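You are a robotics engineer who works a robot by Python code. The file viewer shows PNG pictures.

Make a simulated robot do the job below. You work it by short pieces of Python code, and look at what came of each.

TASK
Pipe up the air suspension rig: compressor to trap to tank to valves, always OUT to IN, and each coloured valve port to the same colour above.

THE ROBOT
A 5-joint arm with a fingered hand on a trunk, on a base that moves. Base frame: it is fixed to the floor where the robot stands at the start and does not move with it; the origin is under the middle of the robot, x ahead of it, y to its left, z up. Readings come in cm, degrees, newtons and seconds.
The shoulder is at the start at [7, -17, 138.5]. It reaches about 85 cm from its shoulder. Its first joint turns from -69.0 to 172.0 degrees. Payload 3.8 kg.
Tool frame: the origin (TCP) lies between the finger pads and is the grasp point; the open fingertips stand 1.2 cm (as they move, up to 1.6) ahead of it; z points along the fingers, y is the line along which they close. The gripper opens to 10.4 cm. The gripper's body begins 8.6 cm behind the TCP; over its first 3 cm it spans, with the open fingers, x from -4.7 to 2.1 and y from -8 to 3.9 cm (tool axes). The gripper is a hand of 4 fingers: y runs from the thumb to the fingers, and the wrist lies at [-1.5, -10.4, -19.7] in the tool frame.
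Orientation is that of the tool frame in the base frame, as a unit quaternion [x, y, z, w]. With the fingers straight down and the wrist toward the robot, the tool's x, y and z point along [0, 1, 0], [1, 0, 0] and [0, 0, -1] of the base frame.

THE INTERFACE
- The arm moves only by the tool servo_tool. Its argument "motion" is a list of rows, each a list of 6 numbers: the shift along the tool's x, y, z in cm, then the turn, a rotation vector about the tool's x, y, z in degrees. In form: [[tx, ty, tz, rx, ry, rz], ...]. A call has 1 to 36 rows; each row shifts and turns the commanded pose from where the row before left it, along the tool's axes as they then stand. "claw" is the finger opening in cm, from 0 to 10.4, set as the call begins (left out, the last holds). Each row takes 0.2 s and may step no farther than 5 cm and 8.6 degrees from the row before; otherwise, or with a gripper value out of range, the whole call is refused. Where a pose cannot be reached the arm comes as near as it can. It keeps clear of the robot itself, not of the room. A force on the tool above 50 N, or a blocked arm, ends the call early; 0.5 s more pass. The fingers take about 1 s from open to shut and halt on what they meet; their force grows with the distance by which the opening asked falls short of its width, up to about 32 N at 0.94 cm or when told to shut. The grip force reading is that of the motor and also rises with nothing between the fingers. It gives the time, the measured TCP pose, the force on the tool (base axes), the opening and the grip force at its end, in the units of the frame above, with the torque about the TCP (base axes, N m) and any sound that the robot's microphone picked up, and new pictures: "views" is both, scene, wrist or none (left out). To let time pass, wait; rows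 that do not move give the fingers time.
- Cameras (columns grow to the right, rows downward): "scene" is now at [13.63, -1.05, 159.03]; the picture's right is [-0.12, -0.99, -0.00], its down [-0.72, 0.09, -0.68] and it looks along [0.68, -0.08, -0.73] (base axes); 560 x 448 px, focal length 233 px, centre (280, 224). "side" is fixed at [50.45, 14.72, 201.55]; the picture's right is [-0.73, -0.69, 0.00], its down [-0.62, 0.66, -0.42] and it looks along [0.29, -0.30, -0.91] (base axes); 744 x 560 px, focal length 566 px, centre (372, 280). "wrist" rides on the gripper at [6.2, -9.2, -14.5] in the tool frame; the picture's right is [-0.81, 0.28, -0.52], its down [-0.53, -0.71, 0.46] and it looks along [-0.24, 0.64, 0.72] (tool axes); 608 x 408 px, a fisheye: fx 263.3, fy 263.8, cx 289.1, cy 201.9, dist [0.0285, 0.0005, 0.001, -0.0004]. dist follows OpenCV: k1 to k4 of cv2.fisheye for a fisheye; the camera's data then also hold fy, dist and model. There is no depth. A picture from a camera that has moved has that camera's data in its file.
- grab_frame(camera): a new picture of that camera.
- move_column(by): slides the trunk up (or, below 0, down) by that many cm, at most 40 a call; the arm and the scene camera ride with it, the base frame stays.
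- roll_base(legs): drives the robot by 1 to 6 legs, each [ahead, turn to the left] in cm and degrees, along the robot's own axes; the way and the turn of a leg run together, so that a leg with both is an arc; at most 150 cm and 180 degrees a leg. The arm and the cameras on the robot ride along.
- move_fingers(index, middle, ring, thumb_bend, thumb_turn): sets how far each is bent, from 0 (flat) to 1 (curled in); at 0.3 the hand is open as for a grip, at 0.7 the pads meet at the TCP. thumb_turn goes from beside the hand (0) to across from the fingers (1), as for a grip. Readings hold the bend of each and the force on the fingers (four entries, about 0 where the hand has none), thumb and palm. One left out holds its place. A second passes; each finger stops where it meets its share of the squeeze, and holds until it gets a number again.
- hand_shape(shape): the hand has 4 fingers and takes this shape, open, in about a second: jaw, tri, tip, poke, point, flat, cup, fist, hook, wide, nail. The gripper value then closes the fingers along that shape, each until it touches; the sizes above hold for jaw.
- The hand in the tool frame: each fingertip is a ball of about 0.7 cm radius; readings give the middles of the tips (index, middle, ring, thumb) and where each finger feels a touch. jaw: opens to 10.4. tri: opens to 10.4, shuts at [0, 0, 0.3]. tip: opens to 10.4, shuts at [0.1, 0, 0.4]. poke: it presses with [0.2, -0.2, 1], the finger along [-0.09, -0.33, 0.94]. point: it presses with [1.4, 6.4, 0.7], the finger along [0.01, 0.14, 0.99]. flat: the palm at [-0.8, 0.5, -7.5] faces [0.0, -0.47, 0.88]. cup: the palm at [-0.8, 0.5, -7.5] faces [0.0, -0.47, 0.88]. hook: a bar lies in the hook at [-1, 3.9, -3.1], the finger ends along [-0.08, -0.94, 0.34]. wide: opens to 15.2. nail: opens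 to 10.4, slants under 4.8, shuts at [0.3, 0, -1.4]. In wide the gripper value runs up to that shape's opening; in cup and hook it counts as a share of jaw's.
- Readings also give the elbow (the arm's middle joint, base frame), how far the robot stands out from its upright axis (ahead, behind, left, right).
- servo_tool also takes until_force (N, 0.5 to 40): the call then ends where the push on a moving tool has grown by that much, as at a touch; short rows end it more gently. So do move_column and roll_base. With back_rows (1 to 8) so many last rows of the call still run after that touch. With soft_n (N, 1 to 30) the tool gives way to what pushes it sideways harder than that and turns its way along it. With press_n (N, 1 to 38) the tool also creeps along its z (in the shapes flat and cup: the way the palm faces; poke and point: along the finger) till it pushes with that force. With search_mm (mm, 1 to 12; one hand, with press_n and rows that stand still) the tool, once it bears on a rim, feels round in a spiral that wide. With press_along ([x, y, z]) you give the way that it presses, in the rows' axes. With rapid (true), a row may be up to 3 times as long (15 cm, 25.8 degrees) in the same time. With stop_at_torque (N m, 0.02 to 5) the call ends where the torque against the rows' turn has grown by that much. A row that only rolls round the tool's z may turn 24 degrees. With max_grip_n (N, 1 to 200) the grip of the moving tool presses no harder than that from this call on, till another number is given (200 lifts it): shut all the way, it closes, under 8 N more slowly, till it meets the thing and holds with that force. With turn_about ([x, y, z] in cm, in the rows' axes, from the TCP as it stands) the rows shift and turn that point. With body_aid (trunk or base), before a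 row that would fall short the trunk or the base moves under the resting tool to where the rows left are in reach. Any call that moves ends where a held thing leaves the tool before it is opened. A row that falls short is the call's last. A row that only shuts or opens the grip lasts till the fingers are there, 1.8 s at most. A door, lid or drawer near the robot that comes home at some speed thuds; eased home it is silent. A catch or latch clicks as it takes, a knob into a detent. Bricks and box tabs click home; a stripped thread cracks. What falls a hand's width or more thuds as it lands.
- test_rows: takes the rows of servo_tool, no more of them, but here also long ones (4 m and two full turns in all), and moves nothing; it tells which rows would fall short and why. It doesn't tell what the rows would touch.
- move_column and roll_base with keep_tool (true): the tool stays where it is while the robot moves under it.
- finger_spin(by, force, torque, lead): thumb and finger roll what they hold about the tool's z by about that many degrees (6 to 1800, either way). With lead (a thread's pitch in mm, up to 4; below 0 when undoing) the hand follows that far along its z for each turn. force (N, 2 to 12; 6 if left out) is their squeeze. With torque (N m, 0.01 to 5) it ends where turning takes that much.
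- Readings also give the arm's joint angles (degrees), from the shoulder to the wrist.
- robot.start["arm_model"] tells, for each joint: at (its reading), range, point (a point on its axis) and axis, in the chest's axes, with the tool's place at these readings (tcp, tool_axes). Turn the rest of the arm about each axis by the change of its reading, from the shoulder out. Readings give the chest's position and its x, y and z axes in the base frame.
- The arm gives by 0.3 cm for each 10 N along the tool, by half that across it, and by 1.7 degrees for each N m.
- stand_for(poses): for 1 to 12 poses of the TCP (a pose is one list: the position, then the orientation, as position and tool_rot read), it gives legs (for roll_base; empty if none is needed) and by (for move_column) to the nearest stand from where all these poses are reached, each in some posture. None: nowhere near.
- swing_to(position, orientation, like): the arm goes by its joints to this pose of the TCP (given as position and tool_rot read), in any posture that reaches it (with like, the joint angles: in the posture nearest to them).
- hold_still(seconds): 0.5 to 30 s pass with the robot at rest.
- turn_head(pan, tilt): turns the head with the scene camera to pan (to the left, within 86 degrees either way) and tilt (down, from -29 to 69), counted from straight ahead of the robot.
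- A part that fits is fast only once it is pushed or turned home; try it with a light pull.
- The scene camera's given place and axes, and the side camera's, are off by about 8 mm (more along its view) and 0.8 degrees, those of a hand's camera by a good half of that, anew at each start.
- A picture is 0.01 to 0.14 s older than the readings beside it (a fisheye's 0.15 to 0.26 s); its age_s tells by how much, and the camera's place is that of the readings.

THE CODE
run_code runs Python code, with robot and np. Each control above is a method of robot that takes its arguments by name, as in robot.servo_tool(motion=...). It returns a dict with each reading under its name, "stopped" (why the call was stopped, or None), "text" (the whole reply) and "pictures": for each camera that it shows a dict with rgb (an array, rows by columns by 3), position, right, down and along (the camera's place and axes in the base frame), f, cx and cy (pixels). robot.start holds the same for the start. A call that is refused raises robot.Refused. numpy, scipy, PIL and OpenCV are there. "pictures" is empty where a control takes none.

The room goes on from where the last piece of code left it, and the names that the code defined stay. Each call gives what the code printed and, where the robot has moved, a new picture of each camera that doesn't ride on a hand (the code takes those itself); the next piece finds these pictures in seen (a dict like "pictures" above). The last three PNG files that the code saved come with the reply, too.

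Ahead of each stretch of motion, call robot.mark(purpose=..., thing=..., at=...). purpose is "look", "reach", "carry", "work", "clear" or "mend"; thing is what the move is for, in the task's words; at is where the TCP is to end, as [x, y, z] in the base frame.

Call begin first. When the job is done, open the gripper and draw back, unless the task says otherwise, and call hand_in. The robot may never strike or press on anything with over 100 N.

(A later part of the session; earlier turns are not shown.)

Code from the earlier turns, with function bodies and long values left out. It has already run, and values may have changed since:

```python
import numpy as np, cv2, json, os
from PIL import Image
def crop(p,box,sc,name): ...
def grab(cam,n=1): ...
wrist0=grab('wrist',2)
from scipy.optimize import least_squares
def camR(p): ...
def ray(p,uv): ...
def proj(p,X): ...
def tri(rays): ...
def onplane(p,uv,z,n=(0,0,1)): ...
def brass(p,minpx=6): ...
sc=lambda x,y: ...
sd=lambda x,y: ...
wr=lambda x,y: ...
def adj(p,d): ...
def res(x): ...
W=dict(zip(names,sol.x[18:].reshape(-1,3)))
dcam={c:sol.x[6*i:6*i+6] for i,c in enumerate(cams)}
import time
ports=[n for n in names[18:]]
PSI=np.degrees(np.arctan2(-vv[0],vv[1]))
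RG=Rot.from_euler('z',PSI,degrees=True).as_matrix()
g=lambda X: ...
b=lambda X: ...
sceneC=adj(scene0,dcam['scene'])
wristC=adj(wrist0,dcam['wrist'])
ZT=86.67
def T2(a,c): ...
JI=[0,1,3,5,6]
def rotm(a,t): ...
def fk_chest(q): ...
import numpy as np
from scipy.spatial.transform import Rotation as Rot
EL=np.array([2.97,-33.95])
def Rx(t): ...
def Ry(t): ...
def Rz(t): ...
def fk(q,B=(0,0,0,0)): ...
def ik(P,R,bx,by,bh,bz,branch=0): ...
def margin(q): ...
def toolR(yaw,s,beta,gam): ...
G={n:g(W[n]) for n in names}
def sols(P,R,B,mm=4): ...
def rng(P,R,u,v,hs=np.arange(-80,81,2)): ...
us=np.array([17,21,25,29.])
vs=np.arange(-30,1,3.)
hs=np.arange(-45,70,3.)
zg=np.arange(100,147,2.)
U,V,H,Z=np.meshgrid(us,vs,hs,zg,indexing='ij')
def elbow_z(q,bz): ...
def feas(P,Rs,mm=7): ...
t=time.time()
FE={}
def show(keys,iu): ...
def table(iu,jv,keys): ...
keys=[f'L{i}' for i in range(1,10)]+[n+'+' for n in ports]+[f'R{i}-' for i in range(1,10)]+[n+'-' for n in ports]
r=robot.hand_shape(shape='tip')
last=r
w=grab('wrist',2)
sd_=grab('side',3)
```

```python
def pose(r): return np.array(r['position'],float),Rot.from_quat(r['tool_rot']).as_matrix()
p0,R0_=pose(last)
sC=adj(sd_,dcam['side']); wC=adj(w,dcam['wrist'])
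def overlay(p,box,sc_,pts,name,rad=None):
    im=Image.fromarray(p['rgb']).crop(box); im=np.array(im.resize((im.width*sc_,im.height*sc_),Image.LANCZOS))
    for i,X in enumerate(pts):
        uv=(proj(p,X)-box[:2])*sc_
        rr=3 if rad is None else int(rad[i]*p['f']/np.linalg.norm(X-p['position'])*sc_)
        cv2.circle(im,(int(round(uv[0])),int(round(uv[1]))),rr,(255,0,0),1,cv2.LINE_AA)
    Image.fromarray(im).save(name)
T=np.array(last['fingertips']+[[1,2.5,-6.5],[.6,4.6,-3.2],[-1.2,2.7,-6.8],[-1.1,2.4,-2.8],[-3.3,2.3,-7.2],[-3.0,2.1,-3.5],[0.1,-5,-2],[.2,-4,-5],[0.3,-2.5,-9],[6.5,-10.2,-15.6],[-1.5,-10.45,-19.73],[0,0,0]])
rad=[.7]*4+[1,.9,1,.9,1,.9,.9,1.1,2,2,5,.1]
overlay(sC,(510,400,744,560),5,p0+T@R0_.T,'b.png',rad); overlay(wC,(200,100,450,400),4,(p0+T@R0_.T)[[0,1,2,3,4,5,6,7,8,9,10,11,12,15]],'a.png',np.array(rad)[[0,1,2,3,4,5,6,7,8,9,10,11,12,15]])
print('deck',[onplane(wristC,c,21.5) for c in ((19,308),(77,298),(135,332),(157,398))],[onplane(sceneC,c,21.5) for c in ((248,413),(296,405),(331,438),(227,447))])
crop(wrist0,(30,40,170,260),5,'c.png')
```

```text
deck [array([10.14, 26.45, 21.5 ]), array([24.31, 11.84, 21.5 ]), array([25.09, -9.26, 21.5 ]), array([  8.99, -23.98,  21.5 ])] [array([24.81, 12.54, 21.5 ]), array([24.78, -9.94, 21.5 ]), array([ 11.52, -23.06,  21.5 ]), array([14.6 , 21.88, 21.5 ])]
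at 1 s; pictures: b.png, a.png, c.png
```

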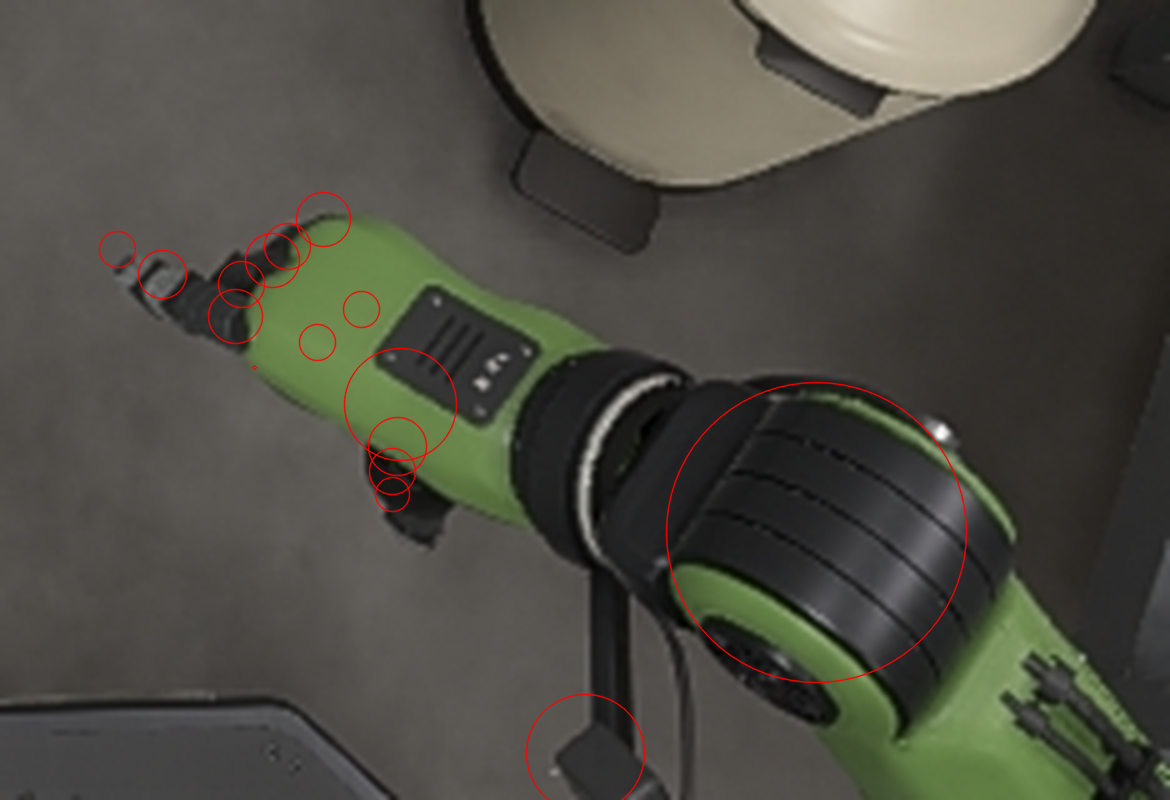

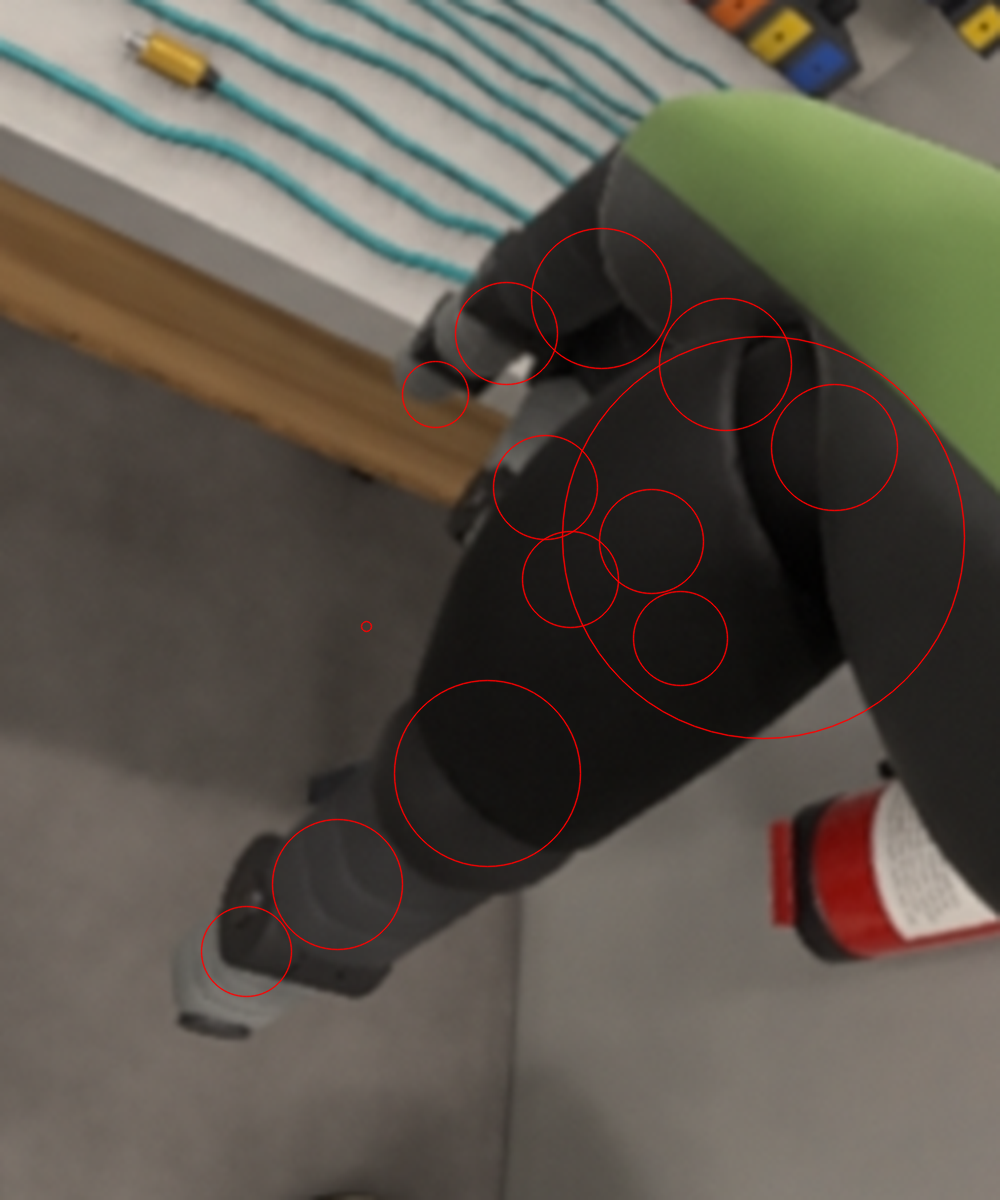

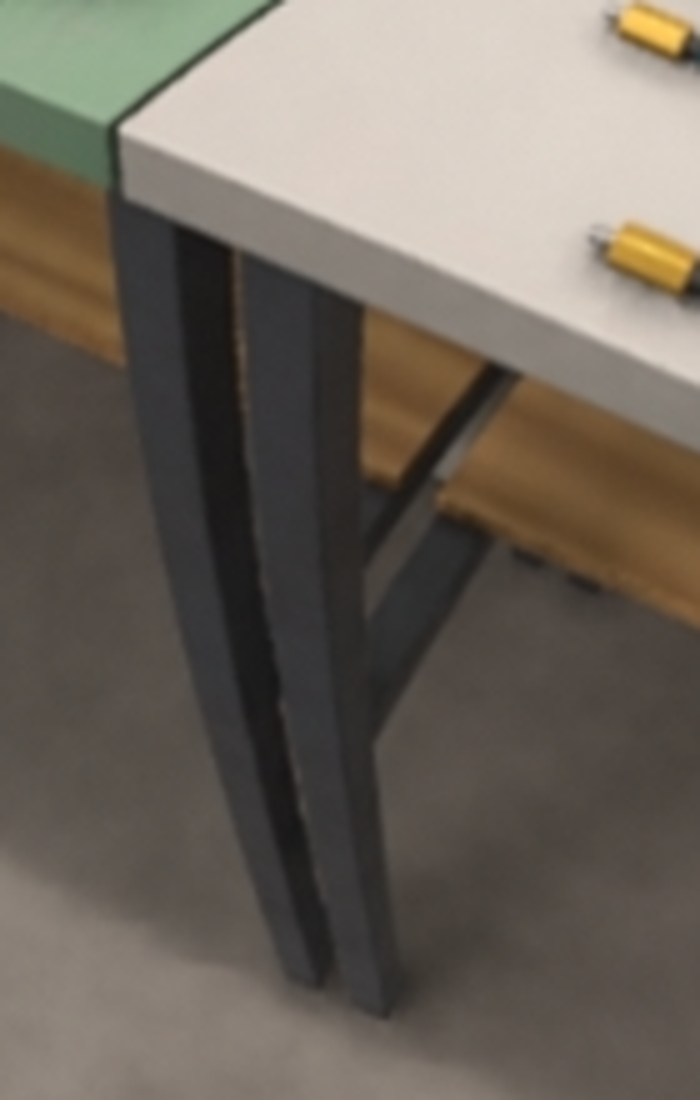

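```python
print('leg',g(onplane(wristC,(107.6,243.4),0)),g(onplane(wristC,(100.5,241.5),0)))
us=np.array([23.5]); vs=np.array([-13.,-20]); hs=np.arange(-45,70,3.); zg=np.arange(100,147,2.)
U,V,H,Z=np.meshgrid(us,vs,hs,zg,indexing='ij')
FE={}
def pickF(P,yaw,s,beta): return feas(P,[toolR(yaw+e,s,beta,-e*.4) for e in (-6,0,6)])|feas(P,[toolR(yaw+e,s,beta,e*.4) for e in (-6,0,6)])
for i in range(1,10):
    FE[f'L{i}']=pickF(G[f'L{i}'],90,1,30)
for i in range(1,10):
    FE[f'R{i}-']=pickF(G[f'R{i}'],-90,-1,36)
for i in range(1,10):
    FE[f'R{i}+']=pickF(G[f'R{i}'],-90,1,12)
for n in ports[:12]: FE[n+'+']=feas(G[n]-[1.5,0,0],[toolR(0,1,30,gm) for gm in (0,12,22,32,42)])
for n in ('tIN','kIN','vIN'): FE[n+'-']=feas(G[n]-[1.5,0,0],[toolR(0,-1,36,gm) for gm in (0,12,22,32,42)])
for n in ports[12:]: FE[n+'-']=feas(G[n]-[1.5,0,0],[toolR(0,-1,36,gm) for gm in (0,15,30,40,50,60,70,80)])
table(0,0,FE.keys()); table(0,1,[k for k in FE if k[-1]=='-'])
```

```text
leg [52.86  7.89  0.  ] [52.39 11.04  0.  ]
u 23.5 v -13.0
        -45 -39 -33 -27 -21 -15  -9  -3   3   9  15  21  27  33  39  45  51  57  63  69
L1       . . . . . . . . . . . . . . . . . . . . . . . . . . . . . # # # # # # . . . .
L2       . . . . . . . . . . . . . . . . . . . . . . . . . . . # # # # # # # . . . . .
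L3       . . . . . . . . . . . . . . . . . . . . . . . . . # # # # # # # . . . . . . .
L4       . . . . . . . . . . . . . . . . . . . . . . . # # # # # # # # # # # # . . . .
L5       . . . . . . . . . . . . . . . . . . . . . . . . . # # # # # # . . . . . . . .
L6       . . . . . . . . . . . . . . . . . . . . . . . . # # # # # # # . . . . . . . .
L7       . . . . . . . . . . . . . . . . . . . . . . . . # # # # # # . . . . . . . . .
L8       . . . . . . . . . . . . . . . . . . . . . . . # # # # # # . . . . . . . . . .
L9       . . . . . . . . . . . . . . . . . . . . . . . . . . # # # # . . . . . . . . .
R1-      . . . . . . . . . # # # # # # # # # # # # # # # # # # # # # # # # # # # # # .
R2-      . . . . . . # # # # # # # # # # # # # # # # # # # # # . . . . . . . . . . . .
R3-      # # # # # # # # # # # # # # # # # # # # # # # # . . . . . . . . . . . . . . .
R4-      . . . . . . . . . . . . . . . . . # # # # # # # # . . . . . . . . . . . . . .
R5-      # # # # # # # # # # # # # # # # # # # # . . . . . . . . . . . . . . . . . . .
R6-      . . . . . . . . . . . . . # # # # # # . . . . . . . . . . . . . . . . . . . .
R7-      # # # # # # # # # # # # # # # # . . . . . . . . . . . . . . . . . . . . . . .
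R8-      # # # # # # # # # # # # # # . . . . . . . . . . . . . . . . . . . . . . . . .
R9-      # # # # # # # # # # # # . . . . . . . . . . . . . . . . . . . . . . . . . . .
R1+      . . . . . . . . . . . . . . . . . . . . . . . . . . . . . . . . . . . . . . .
R2+      . . . . . . . . . . . . . . . . . . # . . . . . . . . . . . . . . . . . . . .
R3+      . . . . . . . . . . . . . . . . . . . . . . . . . . . . . . . . . . . . . . .
R4+      . . . . . . . . . . . . . . . . . . . . . . . . . . . . . . . . . . . . . . .
R5+      . . . . . . . . . . . . . . . # # # . . . . . . . . . . . . . . . . . . . . .
R6+      . . . . . . . . . . . . . . . . . . . . . . . . . . . . . . . . . . . . . . .
R7+      . . . . . . . . . . . . . . # . . . . . . . . . . . . . . . . . . . . . . . .
R8+      . . . . . . . . . . . # # # . . . . . . . . . . . . . . . . . . . . . . . . .
R9+      . . . . . . . . . . . . . . . . . . . . . . . . . . . . . . . . . . . . . . .
cOUT+    . . . . . . . . . . . . . . . . . . . . . . . . . . . . . # # # # # # # # # #
tIN+     . . . . . . . . . . . . . . . . . . . . . . . . . . # # # # # # # # # # # # #
tOUT+    . . . . . . . . . . . . . . . . . . . . . . . . # # # # # # # # # # # # # . .
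kIN+     . . . . . . . . . . . . . . . . . . . . . # # # # # # # # # # # # # # # . # .
kOUT+    . . . . . . . . . . . . . . . . . # # # # # # # # # # # # # # # # # # . . . .
vIN+     . . . . . . . . . # # # # # # # # # # # # # # # # # # # # # # # . . . . . . .
lG+      . . . . . . . # # # # # # # # # # # # # # # # # # # # # # # # . . . . . . . .
lP+      . . . . . . . # # # # # # # # # # # # # # # # # # # # # # # . . . . . . . . .
lR+      . . . . . # # # # # # # # # # # # # # # # # # # # # # # # . . . . . . . . . .
lO+      . . . . # # # # # # # # # # # # # # # # # # # # # # # # . . . . . . . . . . .
lY+      . . . . . . # # # # # # # # # # # # # # # # # # # # # . . . . . . . . . . . .
lB+      . . . . . . . . # # # # # # # # # # # # # # # # # . . . . . . . . . . . . . .
tIN-     . . . . . . . . . . . . . . . . . . . # # # # # # # # # # # # # . . # # # # #
kIN-     . . . . . . . . . . . . . . . . # # # # # # # # # # # . . . . . # # # # # # #
vIN-     . . . . . . . . . . # # # # . . . . . . . . . . . . . . . . . . # # # # # # #
uR-      . . . . . . . . . . . # # # # # # # # # # # # # # # # # # # # . . . . . . . .
uG-      . . . . . . . . . # # # # # # # # # # # # # # # # # # # # . . . . . . . . . .
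uO-      . . . . . . . # # # # # # # # # # # # # # # # # # # # . # . # . . . . . . . .
uP-      . . . . . # # # # # # # # # # # # # # # # # # # . . . . . . . . . . . . . . .
uB-      . . . . . . # # # # # # # # # # # # # # # # . . . . . . . . . . . . . . . . .
uY-      . . . . . . . . # # # # # # # # # # # # . . . . . . # . . . . . . . . . . . .
u 23.5 v -20.0
        -45 -39 -33 -27 -21 -15  -9  -3   3   9  15  21  27  33  39  45  51  57  63  69
R1-      . . . . . . . . . . . . . . . # # # # # # # # # # # # # # # # # # # # # # # #
R2-      . . . . . . . . . . . . . . # # # # # # # # # # # # # # . . . . . . . . . . .
R3-      # # # # # # # # # # # # # # # # # # # # # # # # . . . . . . . . . . . . . . .
R4-      . . . . . . . . . . . . . . . . . . . . . . # # # # # # . . . . . . . . . . .
R5-      # # # # # # # # # # # # # # # # # # # # # . . . . . . . . . . . . . . . . . .
R6-      . . . . . . . . . . . . . . . . . . . . . . . . . . . . . . . . . . . . . . .
R7-      # # # # # # # # # # # # # # # # . . . . . . . . . . . . . . . . . . . . . . .
R8-      # # # # # # # # # # # # # # . . . . . . . . . . . . . . . . . . . . . . . . .
R9-      . # # # # # . . . . . . . . . . . . . . . . . . . . . . . . . . . . . . . . .
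tIN-     . . . . . . . . . . . . . . . . . . . . . # # # # # # # # # # # # # # . . # #
kIN-     . . . . . . . . . . . . . . . . . . # # # # # # # # # # # # . . . . # # # # #
vIN-     . . . . . . . . . . . . # # # # # # # . . . . . . . . . . # # # # # # # # # #
uR-      . . . . . . . . . . . . . . # # # # # # # # # # # # # # # # # # # . . . . . .
uG-      . . . . . . . . . . . # # # # # # # # # # # # # # # # # # # # . . . . . . . .
uO-      . . . . . . . . . # # # # # # # # # # # # # # # # # # # # . . . . . . . . . .
uP-      . . . . . . . # # # # # # # # # # # # # # # # # # # . # # . # . . . . . . . .
uB-      . . . . . # # # # # # # # # # # # # # # # # # # . . . . . . . . . . . . . . .
uY-      . . . . . . # # # # # # # # # # # # # # # # . . . . . . . . . . . . . . . . .
at 1 s; pictures: none, as the robot has not moved
```

```python
from scipy.optimize import brentq, minimize
from scipy.interpolate import CubicSpline, PchipInterpolator
def st(r=None):
    r=r or last
    P,R=pose(r); A=np.array(r['chest axes']); c=g(r['chest position'])
    h=np.degrees(np.arctan2(A[0][1],A[0][0]))-PSI
    return g(P),RG.T@R,np.array(r['joint angles'])[JI],np.array([c[0],c[1],h,c[2]])
def IK(P,R,B):
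    q,r,ok=ik(np.array(P,float),R,*B); return q,float(r),bool(ok)
PC=np.array([0.07,0,0.5])    # pinch centre in the tool frame
def solve_pick(X,yaw,s,beta,B,wb=1/2.5):
    # least deviation (yaw, tilt, lean) that puts the pinch at X
    def mk(x):
        R=toolR(yaw+x[0],s,beta+x[2],x[1]); return X-R@PC,R
    def f(x):
        q,r,ok=IK(*mk(x),B); return [x[0]/3,x[1]/2,x[2]*wb,r*30]
    so=least_squares(f,[0,0,0.]); P,R=mk(so.x); q,r,ok=IK(P,R,B)
    return dict(P=P,R=R,q=q,r=r,ok=ok,x=so.x,cost=2*so.cost)
def solve_gam(X,s,beta,B,lo=-15,hi=80):
    gs=np.arange(lo,hi+.1,2.5); out=[]
    def f(gm):
        R=toolR(0,s,beta,gm); return IK(X-R@PC,R,B)
    v=[f(x) for x in gs]
    for i in range(len(gs)-1):
        if v[i][2] and v[i+1][2] and v[i][1]*v[i+1][1]<=0:
            gm=brentq(lambda x:f(x)[1],gs[i],gs[i+1]); q=f(gm)[0]
            if margin(q)>0: out.append((round(gm,1),q))
    return out
for B in [(24,-11,h,z) for h in (42,46) for z in (118,124,130,138.5)]:
    print('B',B)
    for n,pn in (('L1','cOUT'),('L2','tOUT'),('L3','kOUT')):
        o=solve_pick(G[n],90,1,30,B); print('  ',n,o['ok'],o['x'],o['q'].round(0),'|',pn,[(a,c.round(0)) for a,c in solve_gam(G[pn]-[1.5,0,0],1,30,B)])
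```

```text
B (24, -11, 42, 118)
   L1 False [ 0.03 -1.69  2.34] [-41.  90. 134. -50. 140.] | cOUT []
   L2 False [ 0.01 -0.25  0.35] [-44.  90. 142. -58. 140.] | tOUT []
   L3 False [-0.29  4.93 -6.75] [-52.  90. 144. -62. 139.] | kOUT []
B (24, -11, 42, 124)
   L1 False [-0.11  1.49 -2.01] [-46.  90. 128. -44. 139.] | cOUT [(36.4, array([  23.,   19.,  102., -109.,  145.]))]
   L2 False [-0.25  2.95 -3.97] [-49.  90. 135. -52. 139.] | tOUT []
   L3 False [ -1.06   7.98 -10.79] [-57.  90. 138. -56. 138.] | kOUT []
B (24, -11, 42, 130)
   L1 True [-0.92 -2.47  2.4 ] [-37.  60. 118. -36. 110.] | cOUT [(37.7, array([ 18.,  18.,  96., -98., 147.]))]
   L2 True [-0.18 -0.49  0.47] [-39.  57. 125. -43. 107.] | tOUT [(23.1, array([  11.,   29.,  102., -105.,  144.]))]
   L3 False [ -2.14  10.33 -14.01] [-61.  90. 130. -49. 138.] | kOUT [(4.5, array([  -1.,   42.,  103., -106.,  143.]))]
B (24, -11, 42, 138.5)
   L1 True [-4.32 -3.42  0.45] [-28.  38. 105. -32.  88.] | cOUT [(40.2, array([ 14.,  16.,  84., -81., 149.]))]
   L2 True [-1.86 -1.43  0.14] [-32.  36. 110. -34.  86.] | tOUT [(27.2, array([  7.,  26.,  90., -87., 147.]))]
   L3 True [ 3.84  5.9  -3.38] [-49.  56. 111. -24. 104.] | kOUT [(11.0, array([ -4.,  37.,  92., -89., 147.]))]
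B (24, -11, 46, 118)
   L1 False [ 0.05 -0.38  0.56] [-44.  90. 135. -54. 143.] | cOUT []
   L2 False [-0.14  0.98 -1.46] [-46.  90. 143. -62. 142.] | tOUT []
   L3 False [-1.39  6.37 -9.69] [-56.  90. 145. -66. 142.] | kOUT []
B (24, -11, 46, 124)
   L1 False [-0.54  2.63 -3.84] [-49.  90. 128. -48. 142.] | cOUT [(31.6, array([  21.,   23.,  103., -112.,  147.]))]
   L2 False [-0.89  3.95 -5.81] [-51.  90. 136. -56. 142.] | tOUT []
   L3 False [ -2.94   8.88 -13.69] [-60.  90. 139. -62. 142.] | kOUT []
B (24, -11, 46, 130)
   L1 True [-1.39  1.66 -3.41] [-45.  73. 120. -42. 125.] | cOUT [(33.2, array([  16.,   22.,   97., -101.,  150.]))]
   L2 True [-1.22  2.77 -4.66] [-45.  67. 127. -49. 120.] | tOUT [(18.2, array([   8.,   32.,  102., -108.,  146.]))]
   L3 False [ -4.75  10.62 -16.86] [-64.  90. 132. -55. 143.] | kOUT [(-0.9, array([  -5.,   46.,  103., -109.,  146.]))]
B (24, -11, 46, 138.5)
   L1 True [-1.14 -1.17  0.43] [-33.  45. 104. -28.  97.] | cOUT [(36.4, array([ 12.,  20.,  85., -84., 152.]))]
   L2 True [ 0.99  0.99 -0.34] [-37.  43. 110. -31.  95.] | tOUT [(22.9, array([  4.,  29.,  91., -90., 150.]))]
   L3 True [ 1.73  9.65 -9.25] [-54.  62. 114. -32. 113.] | kOUT [(6.5, array([ -7.,  40.,  92., -91., 151.]))]
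at 1 s; pictures: none, as the robot has not moved
```

```python
def rows_from(P0,R0,poses):
    rows=[]
    for P,R in poses:
        rows.append([float(x) for x in np.r_[R0.T@(P-P0),np.degrees(Rot.from_matrix(R0.T@R).as_rotvec())]]); P0,R0=P,R
    return rows
P0,R0,q0,B0=st(); print(P0,q0,B0, fk(q0,B0)[0]-P0)
qt=np.array([-33,45,104,-28,97.])
for d in (0,2,4,6,9,-3,-6):
    ps=[fk(q0+(qt-q0)*t,B0+[0,0,0,d*t])[:2] for t in np.linspace(0,1,21)[1:]]
    r=robot.test_rows(motion=rows_from(P0,R0,ps)); print(d,IK(*ps[-1],B0)[1],r['would fall short'])
```

```text
[ 28.84 -22.34  98.  ] [-23.1   1.  143.3 -83.2   0.9] [  0.01  -0.02 -11.8  138.48] [0.07 0.04 0.03]
Traceback (most recent call last):
  File "code14", line 11, in <module>
    r=robot.test_rows(motion=rows_from(P0,R0,ps)); print(d,IK(*ps[-1],B0)[1],r['would fall short'])
                                                                             ~^^^^^^^^^^^^^^^^^^^^
KeyError: 'would fall short'
at 1 s; pictures: scene, side
```

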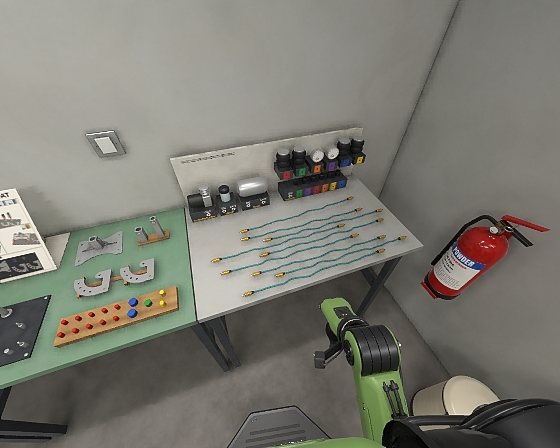

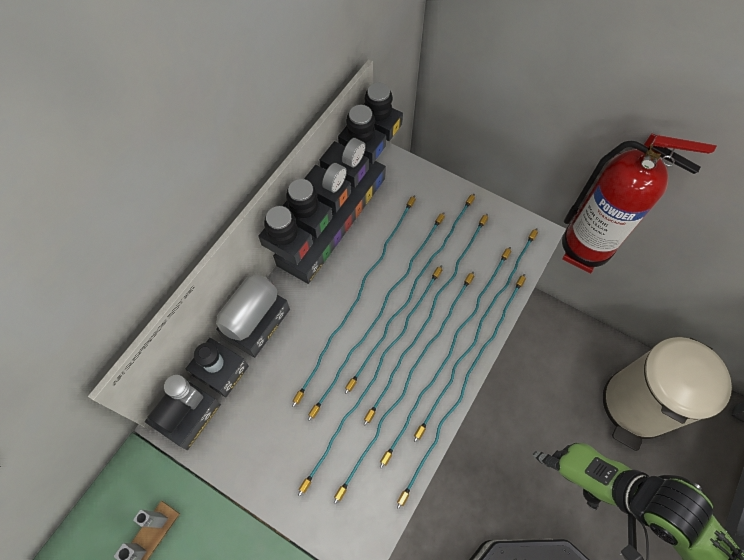

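```python
for d in (0,2,4,6,9,-3,-6,-9):
    ps=[fk(q0+(qt-q0)*t,B0+[0,0,0,d*t])[:2] for t in np.linspace(0,1,21)[1:]]
    r=robot.test_rows(motion=rows_from(P0,R0,ps)); print(d,round(IK(*ps[-1],B0)[1],2),r['text'].split('\n')[0])
# near the sagittal plane, where the trunk cannot help: how much twist is tolerated
qt2=np.array([20,0,90,-60,0.])
for e in (0,0.5,1,2,4):
    ps=[fk(q0+(qt2-q0)*t,B0)[:2] for t in np.linspace(0,1,21)[1:]]
    ps.append((ps[-1][0],Rz(e)@ps[-1][1]))
    r=robot.test_rows(motion=rows_from(P0,R0,ps)); print(e,round(IK(*ps[-1],B0)[1],2),r['text'].split('\n')[0])
```

```text
0 0.0 every row is in reach
2 -0.65 every row is in reach
4 -1.58 would fall short: row 20 (row 20: the arm can't take that pose from this posture; short by 0.7 cm and 2.0 degrees; the last pose is in reach with the trunk moved by 5.0 cm; with body_aid the robot looks for a place from which the rows are in reach)
6 -3.0 would fall short: row 19 (row 19: the arm can't take that pose from this posture; short by 1.5 cm and 3.0 degrees; the last pose is in reach with the trunk moved by 5.0 cm; with body_aid the robot looks for a place from which the rows are in reach)
9 -7.47 would fall short: row 11, 19 (row 11: the arm can't take that pose from this posture; short by 1.4 cm and 3.0 degrees; the last pose is in reach with the trunk moved by 10.0 cm; with body_aid the robot looks for a place from which the rows are in reach)
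-3 0.69 every row is in reach
-6 1.2 every row is in reach
-9 1.64 every row is in reach
0 0.0 every row is in reach
0.5 0.55 every row is in reach
1 1.11 every row is in reach
2 2.22 every row is in reach
4 4.43 would fall short: row 21 (row 21: the arm can't take that pose from this posture; short by 0.1 cm and 3.0 degrees; no clear posture reaches the last pose from here; with body_aid the robot looks for a place from which the rows are in reach)
at 1 s; pictures: scene, side
```

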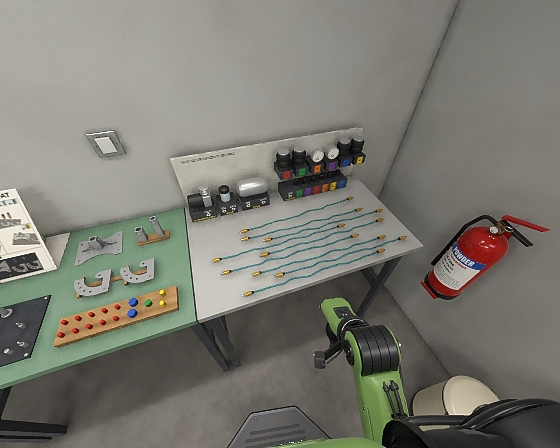

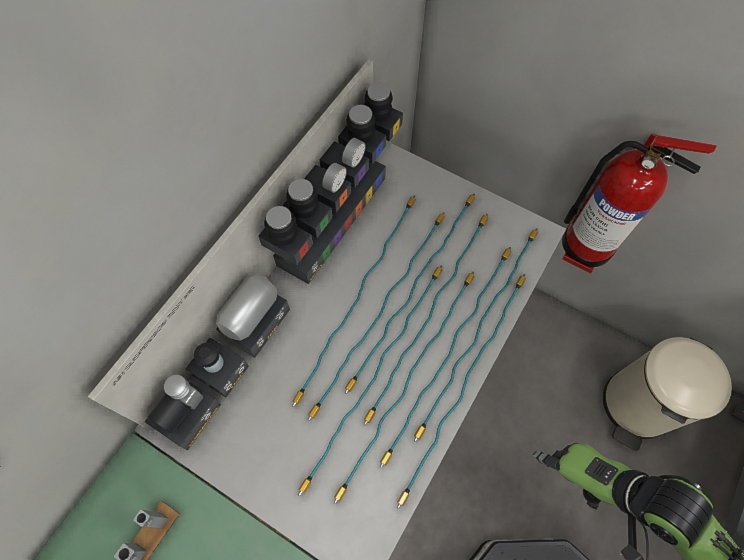

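```python
def stand_cost(B,ops,verbose=False):
    c=0
    for op in ops:
        if op[0]=='pick':
            _,X,yaw,s,beta=op; o=solve_pick(X,yaw,s,beta,B); q=o['q']
            c+=o['cost']+(0 if o['ok'] else 100)+(max(0,q[1]-35)/12)**2+(max(0,10-margin(q))/3)**2+(max(0,-8-q[1])/3)**2+(max(0,35-q[2])/6)**2
            if verbose: print('  pick',X.round(1),o['ok'],o['x'],q.round(0))
        else:
            _,X,s,beta,glo,ghi=op; so=solve_gam(X,s,beta,B,glo-20,ghi+20)
            if verbose: print('  ins',X.round(1),[(a,q.round(0)) for a,q in so])
            if not so: c+=100; continue
            c+=min((max(0,glo-gm,gm-ghi)/3)**2+(max(0,q[1]-45)/12)**2+(max(0,12-margin(q))/3)**2+(max(0,-8-q[1])/3)**2+(max(0,35-q[2])/6)**2 for gm,q in so)
    return c
ops=[]
for n,pn in (('L1','cOUT'),('L2','tOUT'),('L3','kOUT')): ops+=[('pick',G[n],90,1,30),('ins',G[pn]-[1.5,0,0],1,30,0,38)]
t=time.time()
for u,v in ((24,-11),(24,-16),(20,-11),(20,-16),(28,-16)):
    for z in (138.5,146):
        best=min((stand_cost((u,v,h,z),ops),h) for h in range(36,58,3)); print(u,v,z,best)
print(time.time()-t)
```

```text
24 -11 138.5 (np.float64(20.121824841857233), 39)
24 -11 146 (np.float64(6.625162323474081), 45)
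24 -16 138.5 (np.float64(14.83777468758262), 45)
24 -16 146 (np.float64(8.590818594705047), 48)
20 -11 138.5 (np.float64(23.599920181444446), 42)
20 -11 146 (np.float64(7.688068003418841), 48)
20 -16 138.5 (np.float64(16.006466909092175), 45)
20 -16 146 (np.float64(6.282271306773215), 51)
28 -16 138.5 (np.float64(20.503995832884275), 42)
28 -16 146 (np.float64(16.86727801289351), 45)
8.860383987426758
at 1 s; pictures: none, as the robot has not moved
```

```python
print(stand_cost((24,-12,45,146),ops,True))
def best_stand(u,v,ops,hr,zr=(122,130,138,146)):
    return sorted((round(float(stand_cost((u,v,h,z),ops)),1),int(h),z) for h in hr for z in zr)[:3]
t=time.time()
for u,v in ((24,-12),):
    for n,pn in (('R1','tIN'),('R2','kIN'),('R3','vIN')):
        print(n,pn,best_stand(u,v,[('pick',G[n],-90,-1,36),('ins',G[pn]-[1.5,0,0],-1,36,0,42)],range(-24,50,6)))
    for n,pn in (('L4','lB'),('L6','lO'),('L9','lG')):
        print(n,pn,best_stand(u,v,[('pick',G[n],90,1,30),('ins',G[pn]-[1.5,0,0],1,30,0,38)],range(18,50,4)))
    for n,pn in (('R4','uB'),('R5','uY'),('R6','uO'),('R9','uG')):
        print(n,pn,best_stand(u,v,[('pick',G[n],-90,-1,36),('ins',G[pn]-[1.5,0,0],-1,36,0,75)],range(-30,30,6)))
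print(time.time()-t)
```

```text
pick [ 77.6 -10.8  87.4] True [-3.12 -2.03 -0.29] [-23.  31.  88. -21.  81.]
  ins [88.6  2.  89.3] [(41.5, array([ 14.,  16.,  69., -65., 153.]))]
  pick [ 73.3 -10.1  87.4] True [-0.65 -0.41 -0.08] [-27.  29.  93. -22.  79.]
  ins [88.6 -9.1 89.3] [(29.7, array([  5.,  24.,  76., -72., 152.]))]
  pick [ 69.9 -18.5  87.4] True [3.44 2.56 0.02] [-40.  39.  93. -10.  89.]
  ins [ 88.5 -22.7  89.3] [(15.4, array([ -5.,  34.,  78., -74., 152.]))]
6.6283599778879685
R1 tIN [(1.0, 18, 146), (1.4, 24, 146), (1.8, 12, 146)]
R2 kIN [(0.4, 6, 138), (1.5, 12, 138), (2.3, 6, 146)]
R3 vIN [(0.4, -6, 146), (1.3, 0, 146), (1.9, -12, 138)]
L4 lB [(5.7, 26, 138), (7.9, 22, 138), (9.8, 30, 138)]
L6 lO [(0.0, 30, 146), (0.4, 34, 146), (1.5, 26, 146)]
L9 lG [(0.0, 34, 146), (1.3, 38, 146), (1.4, 38, 138)]
R4 uB [(0.3, 0, 122), (2.6, -6, 122), (5.6, 0, 130)]
R5 uY [(0.6, -6, 138), (0.8, -12, 138), (1.5, 0, 138)]
R6 uO [(0.5, -12, 122), (0.7, -6, 122), (2.2, -18, 122)]
R9 uG [(1.7, -18, 130), (3.2, -18, 138), (4.6, -18, 146)]
20.048407793045044
at 1 s; pictures: none, as the robot has not moved
```

```python
def drive_end(B,legs):
    x,y,h=B[:3]
    for d,a in legs:
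        ch=d*(np.sinc(a/360)); x+=ch*np.cos(np.radians(h+a/2)); y+=ch*np.sin(np.radians(h+a/2)); h+=a
    return np.array([x,y,h])
so=least_squares(lambda x:drive_end(B0,[[8,x[0]],[x[1],0],[0,x[2]]])-[24,-12,46],[-17,19,75]); x=so.x
legs=[[8,float(x[0])],[float(x[1]),0],[0,float(x[2])]]; print(legs)
LOG=[]
def note(r,brief=True):
    global last
    last=r; LOG.append({k:v for k,v in r.items() if k!='pictures'})
    P,R,q,B=st(r)
    extra={k:v for k,v in r.items() if k not in ('stopped','text','time_s','position','tool_rot','force','wrist_torque','grip_width','grasp_force','shape','bend','finger forces','fingertips','joint angles','elbow','trunk travel left (down, up)','robot x, y, heading','stands out','chest position','chest axes','head pan, tilt','pictures')}
    print(f"t={r['time_s']} stop={r['stopped']} P={P} q={q} B={B} F={g(r['force']).round(1)} w={r['grip_width']} gf={r['grasp_force']}",extra if extra else '')
    return r
note(robot.move_column(by=7.5))
r=note(robot.roll_base(legs=legs)); print(r['text'])
```

```text
[[8, -17.284262827795366], [18.91209072670044, 0], [0, 75.0885390612911]]
t=2.4 stop=None P=[ 28.85 -22.3  105.49] q=[-22.9   1.  143.6 -83.7   0.8] B=[ -0.01  -0.04 -11.8  145.68] F=[ 0.8  0.4 -0.8] w=10.38 gf=0.0 
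t=8.1 stop=None P=[ 58.19   0.86 105.48] q=[-22.9   1.1 143.7 -83.8   0.9] B=[ 24.01 -12.01  46.4  145.81] F=[ 0.4  0.3 -1.4] w=10.38 gf=0.1 
time_s: 8.1
position: [56.78, 12.75, 105.48]
tool_rot: [0.276, 0.961, -0.001, 0.003]
force: [0.3, 0.4, -1.4]
wrist_torque: [-0.01, 0.01, -0.03]
grip_width: 10.38
grasp_force: 0.1
shape: tip
bend: [0.3, 0.93, 0.95, 0.3, 0.97]
finger forces: [0.1, 0.0, 0.1, 0.0, 0.0, 0.0]
fingertips: [[-0.01, 5.87, 0.26], [-0.82, -0.35, -4.65], [-2.46, -0.74, -5.54], [-0.02, -6.11, 0.21]]
joint angles: [-22.9, 1.1, 0.0, 143.7, 0.0, -83.8, 0.9]
elbow: [38.94, -19.35, 113.01]
trunk travel left (down, up): [-91.0, 3.0]
robot x, y, heading: [25.79, -6.63, 58.1]
stands out: [39.6, 27.2, 30.9, 30.9]
chest position: [25.96, -6.84, 145.81]
chest axes: [[0.5269, 0.8499, 0.0001], [-0.8499, 0.5269, 0.0002], [0.0001, -0.0002, 1.0]]
head pan, tilt: [-6.8, 46.9]
at 8 s; pictures: scene, side
```

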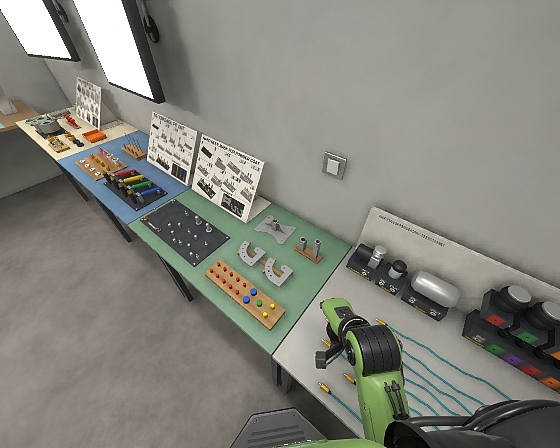

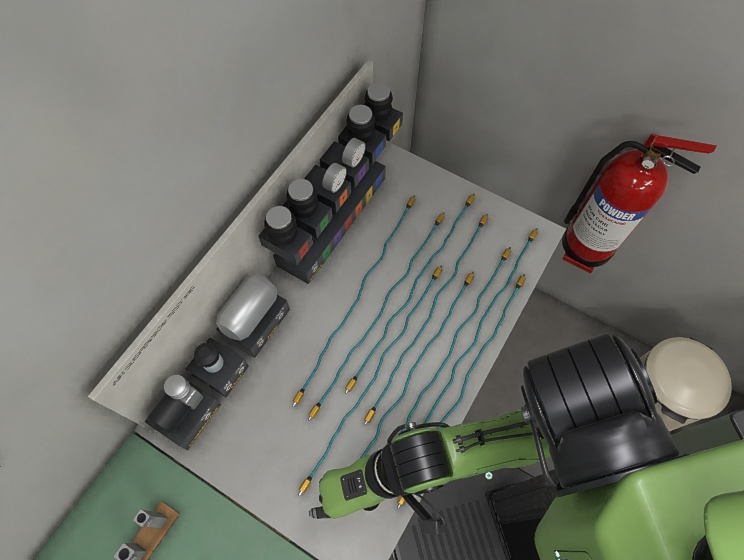

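```python
BOX=np.array([[47,103,-76,120,80,86.67],[99,101,-74.5,10,86,112.8],[103,110,-200,200,0,250],[90,99,-2,9.3,86,92.4],[91.5,98,-2,9,92,100.2],[90,99,-11.2,-2.8,86,92.4],[93,98,-9.5,-4.5,92,98],
 [90,99,-25.6,-12.8,86,92.4],[90.5,98.5,-25.6,-12.8,92,100.5],[90,99,-66,-32.6,86,92.4],[92,98,-64,-38,92,96.5],[90,99,-72.6,-31,99.1,103.6],[91.8,98.2,-73,-30.6,103,110],[90.2,93.5,-58.5,-45,103,110.2],[29,49,-104,-84,50,108]],float)
HS=np.array([[1.4,2.4,-6.7,1.05],[0.9,2.9,-3,.95],[.5,2.3,-1.2,.8],[-.9,2.7,-6.8,1.05],[-.9,2.4,-2.8,.95],[-.85,.3,-2.7,.85],[-2.9,2.3,-7.2,1.05],[-2.7,2,-3.5,.95],[-2.55,0,-3.3,.85],
 [0.1,-2.5,-2,.95],[.3,-3,-5,1.3],[.3,-2.6,-9,2.3],[-2.5,-.5,-9.5,2.3],[0,0,-9.5,2.3],[-1.5,-3.5,-12,3.3],[-1.5,-6.5,-15,3.8],[-1.5,-10.45,-19.73,5.6],[6.5,-10.2,-15.6,2.1],[3.5,-8.7,-15.6,1.3]])
def boxd(X):
    d=np.maximum(np.maximum(BOX[None,:,0::2]-X[:,None],X[:,None]-BOX[None,:,1::2]),0); return np.linalg.norm(d,axis=-1)
def clear(q,B):
    P,R,E,Wp,S=fk(q,B)
    X=np.vstack([P+HS[:,:3]@R.T,[E+(Wp-E)*t for t in (0,.25,.5,.75)],[(S+E)/2]]); rr=np.r_[HS[:,3],7,6,5.5,5,6.5]
    D=boxd(X)-rr[:,None]; i,j=np.unravel_index(D.argmin(),D.shape); return round(float(D[i,j]),2),int(i),int(j)
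def jpath(qs,B,vmax=2.6,wmax=6.5,ease=True,nmin=2):
    """smooth joint path through qs; returns list of joint vectors, one per row"""
    qs=np.array(qs,float)
    def dist(a,c):
        Pa,Ra=fk(a,B)[:2]; Pc,Rc=fk(c,B)[:2]
        return max(np.linalg.norm(Pa-Pc)/vmax,np.degrees(Rot.from_matrix(Ra.T@Rc).magnitude())/wmax,np.abs(a-c).max()/9,1e-6)
    s=np.r_[0,np.cumsum([dist(a,c) for a,c in zip(qs[:-1],qs[1:])])]
    f=CubicSpline(s,qs,bc_type='natural') if len(qs)>2 else (lambda t:qs[0]+np.multiply.outer(t/s[-1],qs[1]-qs[0]))
    tt=np.linspace(0,s[-1],160); Q=f(tt)
    L=np.r_[0,np.cumsum([dist(a,c) for a,c in zip(Q[:-1],Q[1:])])]
    n=max(nmin,int(np.ceil(L[-1]+(2 if ease else 0))))
    w=np.ones(n)
    if ease and n>=5: w[0]=.4;w[1]=.8;w[-1]=.3;w[-2]=.6; w[-3]=min(w[-3],.9)
    elif ease and n>=3: w[0]=.6; w[-1]=.5
    cum=np.cumsum(w)/w.sum()*L[-1]
    return list(f(np.interp(cum,L,tt)))
def fkoff():
    P,R,q,B=st(); Pm,Rm=fk(q,B)[:2]; return P-Pm,np.degrees(Rot.from_matrix(R@Rm.T).as_rotvec())
def check(Q,B,pr=True):
    cl=[clear(q,B) for q in Q]; Ps=np.array([fk(q,B)[0] for q in Q])
    if pr: print('rows',len(Q),'minclear',min(cl),'at',int(np.argmin([c[0] for c in cl])),'margin',round(float(min(margin(q) for q in Q)),1)); print(' tcp',Ps[::max(1,len(Q)//7)].round(1).tolist(),Ps[-1])
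    return min(cl)[0]
def run_poses(poses,**kw):
    P,R,q,B=st(); rows=rows_from(P,R,poses)
    A=np.array(rows); assert len(rows)<=36 and np.linalg.norm(A[:,:3],axis=1).max()<=5 and np.linalg.norm(A[:,3:],axis=1).max()<=8.6,(len(rows),np.linalg.norm(A[:,:3],axis=1).max(),np.linalg.norm(A[:,3:],axis=1).max())
    r=note(robot.servo_tool(motion=rows,**kw)); P,R,q,B=st()
    print('   err',(P-poses[-1][0]).round(2),np.degrees(Rot.from_matrix(R@poses[-1][1].T).as_rotvec()).round(2))
    return r
def run_q(Q,**kw):
    B=st()[3]; return run_poses([fk(q,B)[:2] for q in Q],**kw)
SHOTS=[]
def shot(tag,n=3):
    p=grab('wrist',n); p.pop('raw'); P,R,q,B=st(); p['tool']=(P,R); p['tag']=tag; p['q']=q; p['B']=B; SHOTS.append(p); return p
wrist0['tool']=(g(robot.start['position']),RG.T@Rot.from_quat(robot.start['tool_rot']).as_matrix()); wrist0['tag']='start'; wrist0.pop('raw',None); SHOTS.append(wrist0)
robot.mark(purpose='look',thing='rig and hoses',at=[float(x) for x in last['position']])
r=note(robot.turn_head(pan=-48,tilt=60))
w=shot('stand'); crop(w,(0,0,608,408),2,'a.png')
P,R,q,B=st(); print(fkoff())
o=solve_pick(G['L1']+[0,0,4.5],90,1,30,B); print(o)
o2=solve_pick(G['L1'],90,1,30,B); print(o2['x'],o2['q'],clear(o2['q'],B))
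Q=jpath([q,o['q']],B); check(Q,B)
```

```text
t=9.6 stop=None P=[ 58.19   0.86 105.48] q=[-22.9   1.  143.7 -83.8   0.9] B=[ 24.02 -11.99  46.34 145.81] F=[ 0.1  0.4 -0.1] w=10.38 gf=0.0 
(array([-0.  ,  0.06, -0.12]), array([-0.06, -0.07,  0.03]))
{'P': array([ 77.56, -11.09,  92.27]), 'R': array([[ 0.01,  1.  ,  0.04],
       [ 0.86, -0.03,  0.5 ],
       [ 0.5 ,  0.03, -0.86]]), 'q': array([-29.27,  38.95,  98.57, -26.48,  90.88]), 'r': 0.0003752445872301985, 'ok': True, 'x': array([-1.82, -1.51,  0.24]), 'cost': np.float64(0.9424584539267691)}
[-2.3  -1.58 -0.12] [-24.66  32.52  88.25 -20.43  84.  ] (1.66, 2, 0)
rows 13 minclear (6.15, 2, 0) at 12 margin 2.0
 tcp [[58.8, 0.7, 104.8], [60.1, 0.6, 103.3], [61.8, 0.1, 101.4], [63.4, -0.5, 99.6], [65.2, -1.3, 98.0], [66.9, -2.4, 96.5], [68.7, -3.6, 95.2], [70.5, -4.9, 94.1], [72.4, -6.4, 93.3], [74.2, -8.0, 92.7], [75.9, -9.5, 92.4], [77.0, -10.6, 92.3], [77.6, -11.1, 92.3]] [ 77.56 -11.09  92.27]
at 10 s; pictures: scene, side, a.png
```

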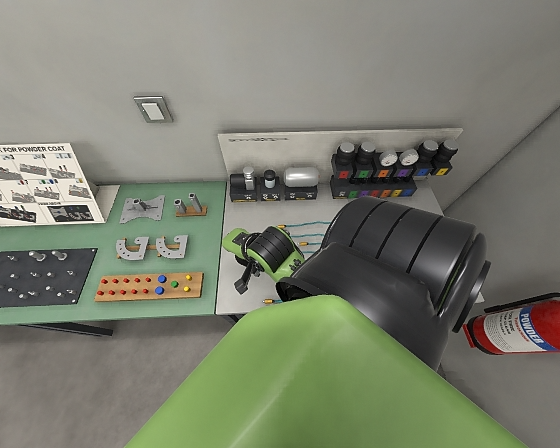

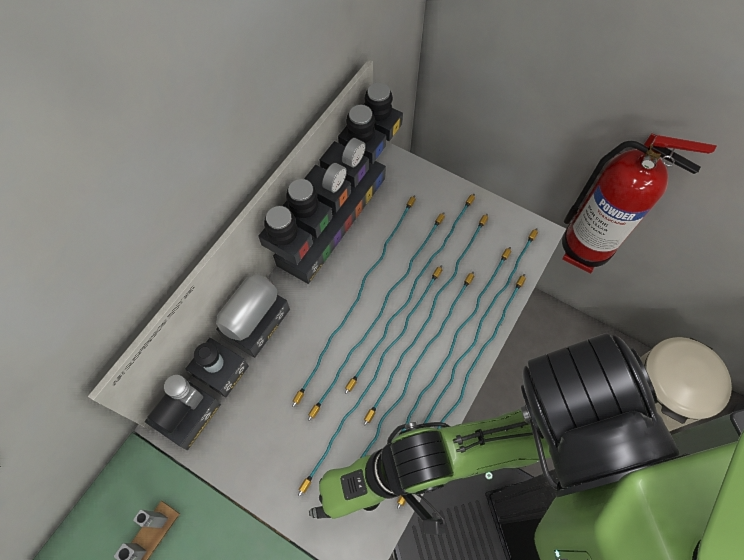

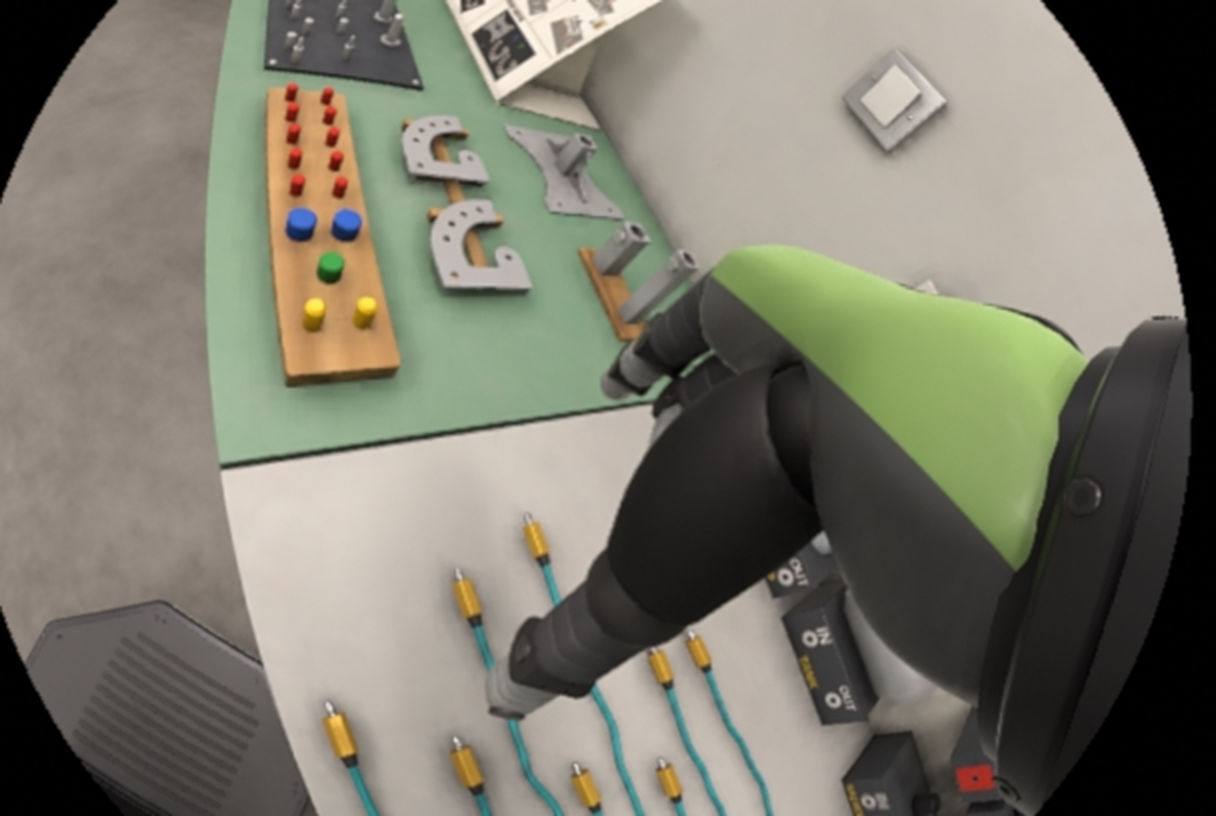

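```python
def mark(purpose,thing,X): robot.mark(purpose=purpose,thing=thing,at=[float(x) for x in b(X).round(1)])
mark('reach','left plug of the first hose',o2['P'])
r=run_q(Q,claw=3.4); print(r['fingertips'],r['bend'])
w=shot('preL1'); crop(w,(0,0,608,408),2,'a.png'); crop(w,(220,170,380,330),7,'b.png')
```

```text
t=12.6 stop=None P=[ 77.56 -10.93  92.38] q=[-29.2  39.   99.  -27.1  90.9] B=[ 24.02 -12.01  46.34 145.81] F=[-0.5 -0.5  0.7] w=3.36 gf=0.1 {"joints allow a turn about the tool's z of": [10.0, -10.0]}
   err [0.01 0.16 0.11] [-0.27  0.03 -0.07]
[[0.0, 2.36, 0.41], [-0.86, -0.48, -4.66], [-2.46, -0.74, -5.54], [-0.06, -2.36, 0.33]] [0.57, 0.93, 0.95, 0.57, 1.0]
at 13 s; pictures: scene, side, a.png, b.png
```

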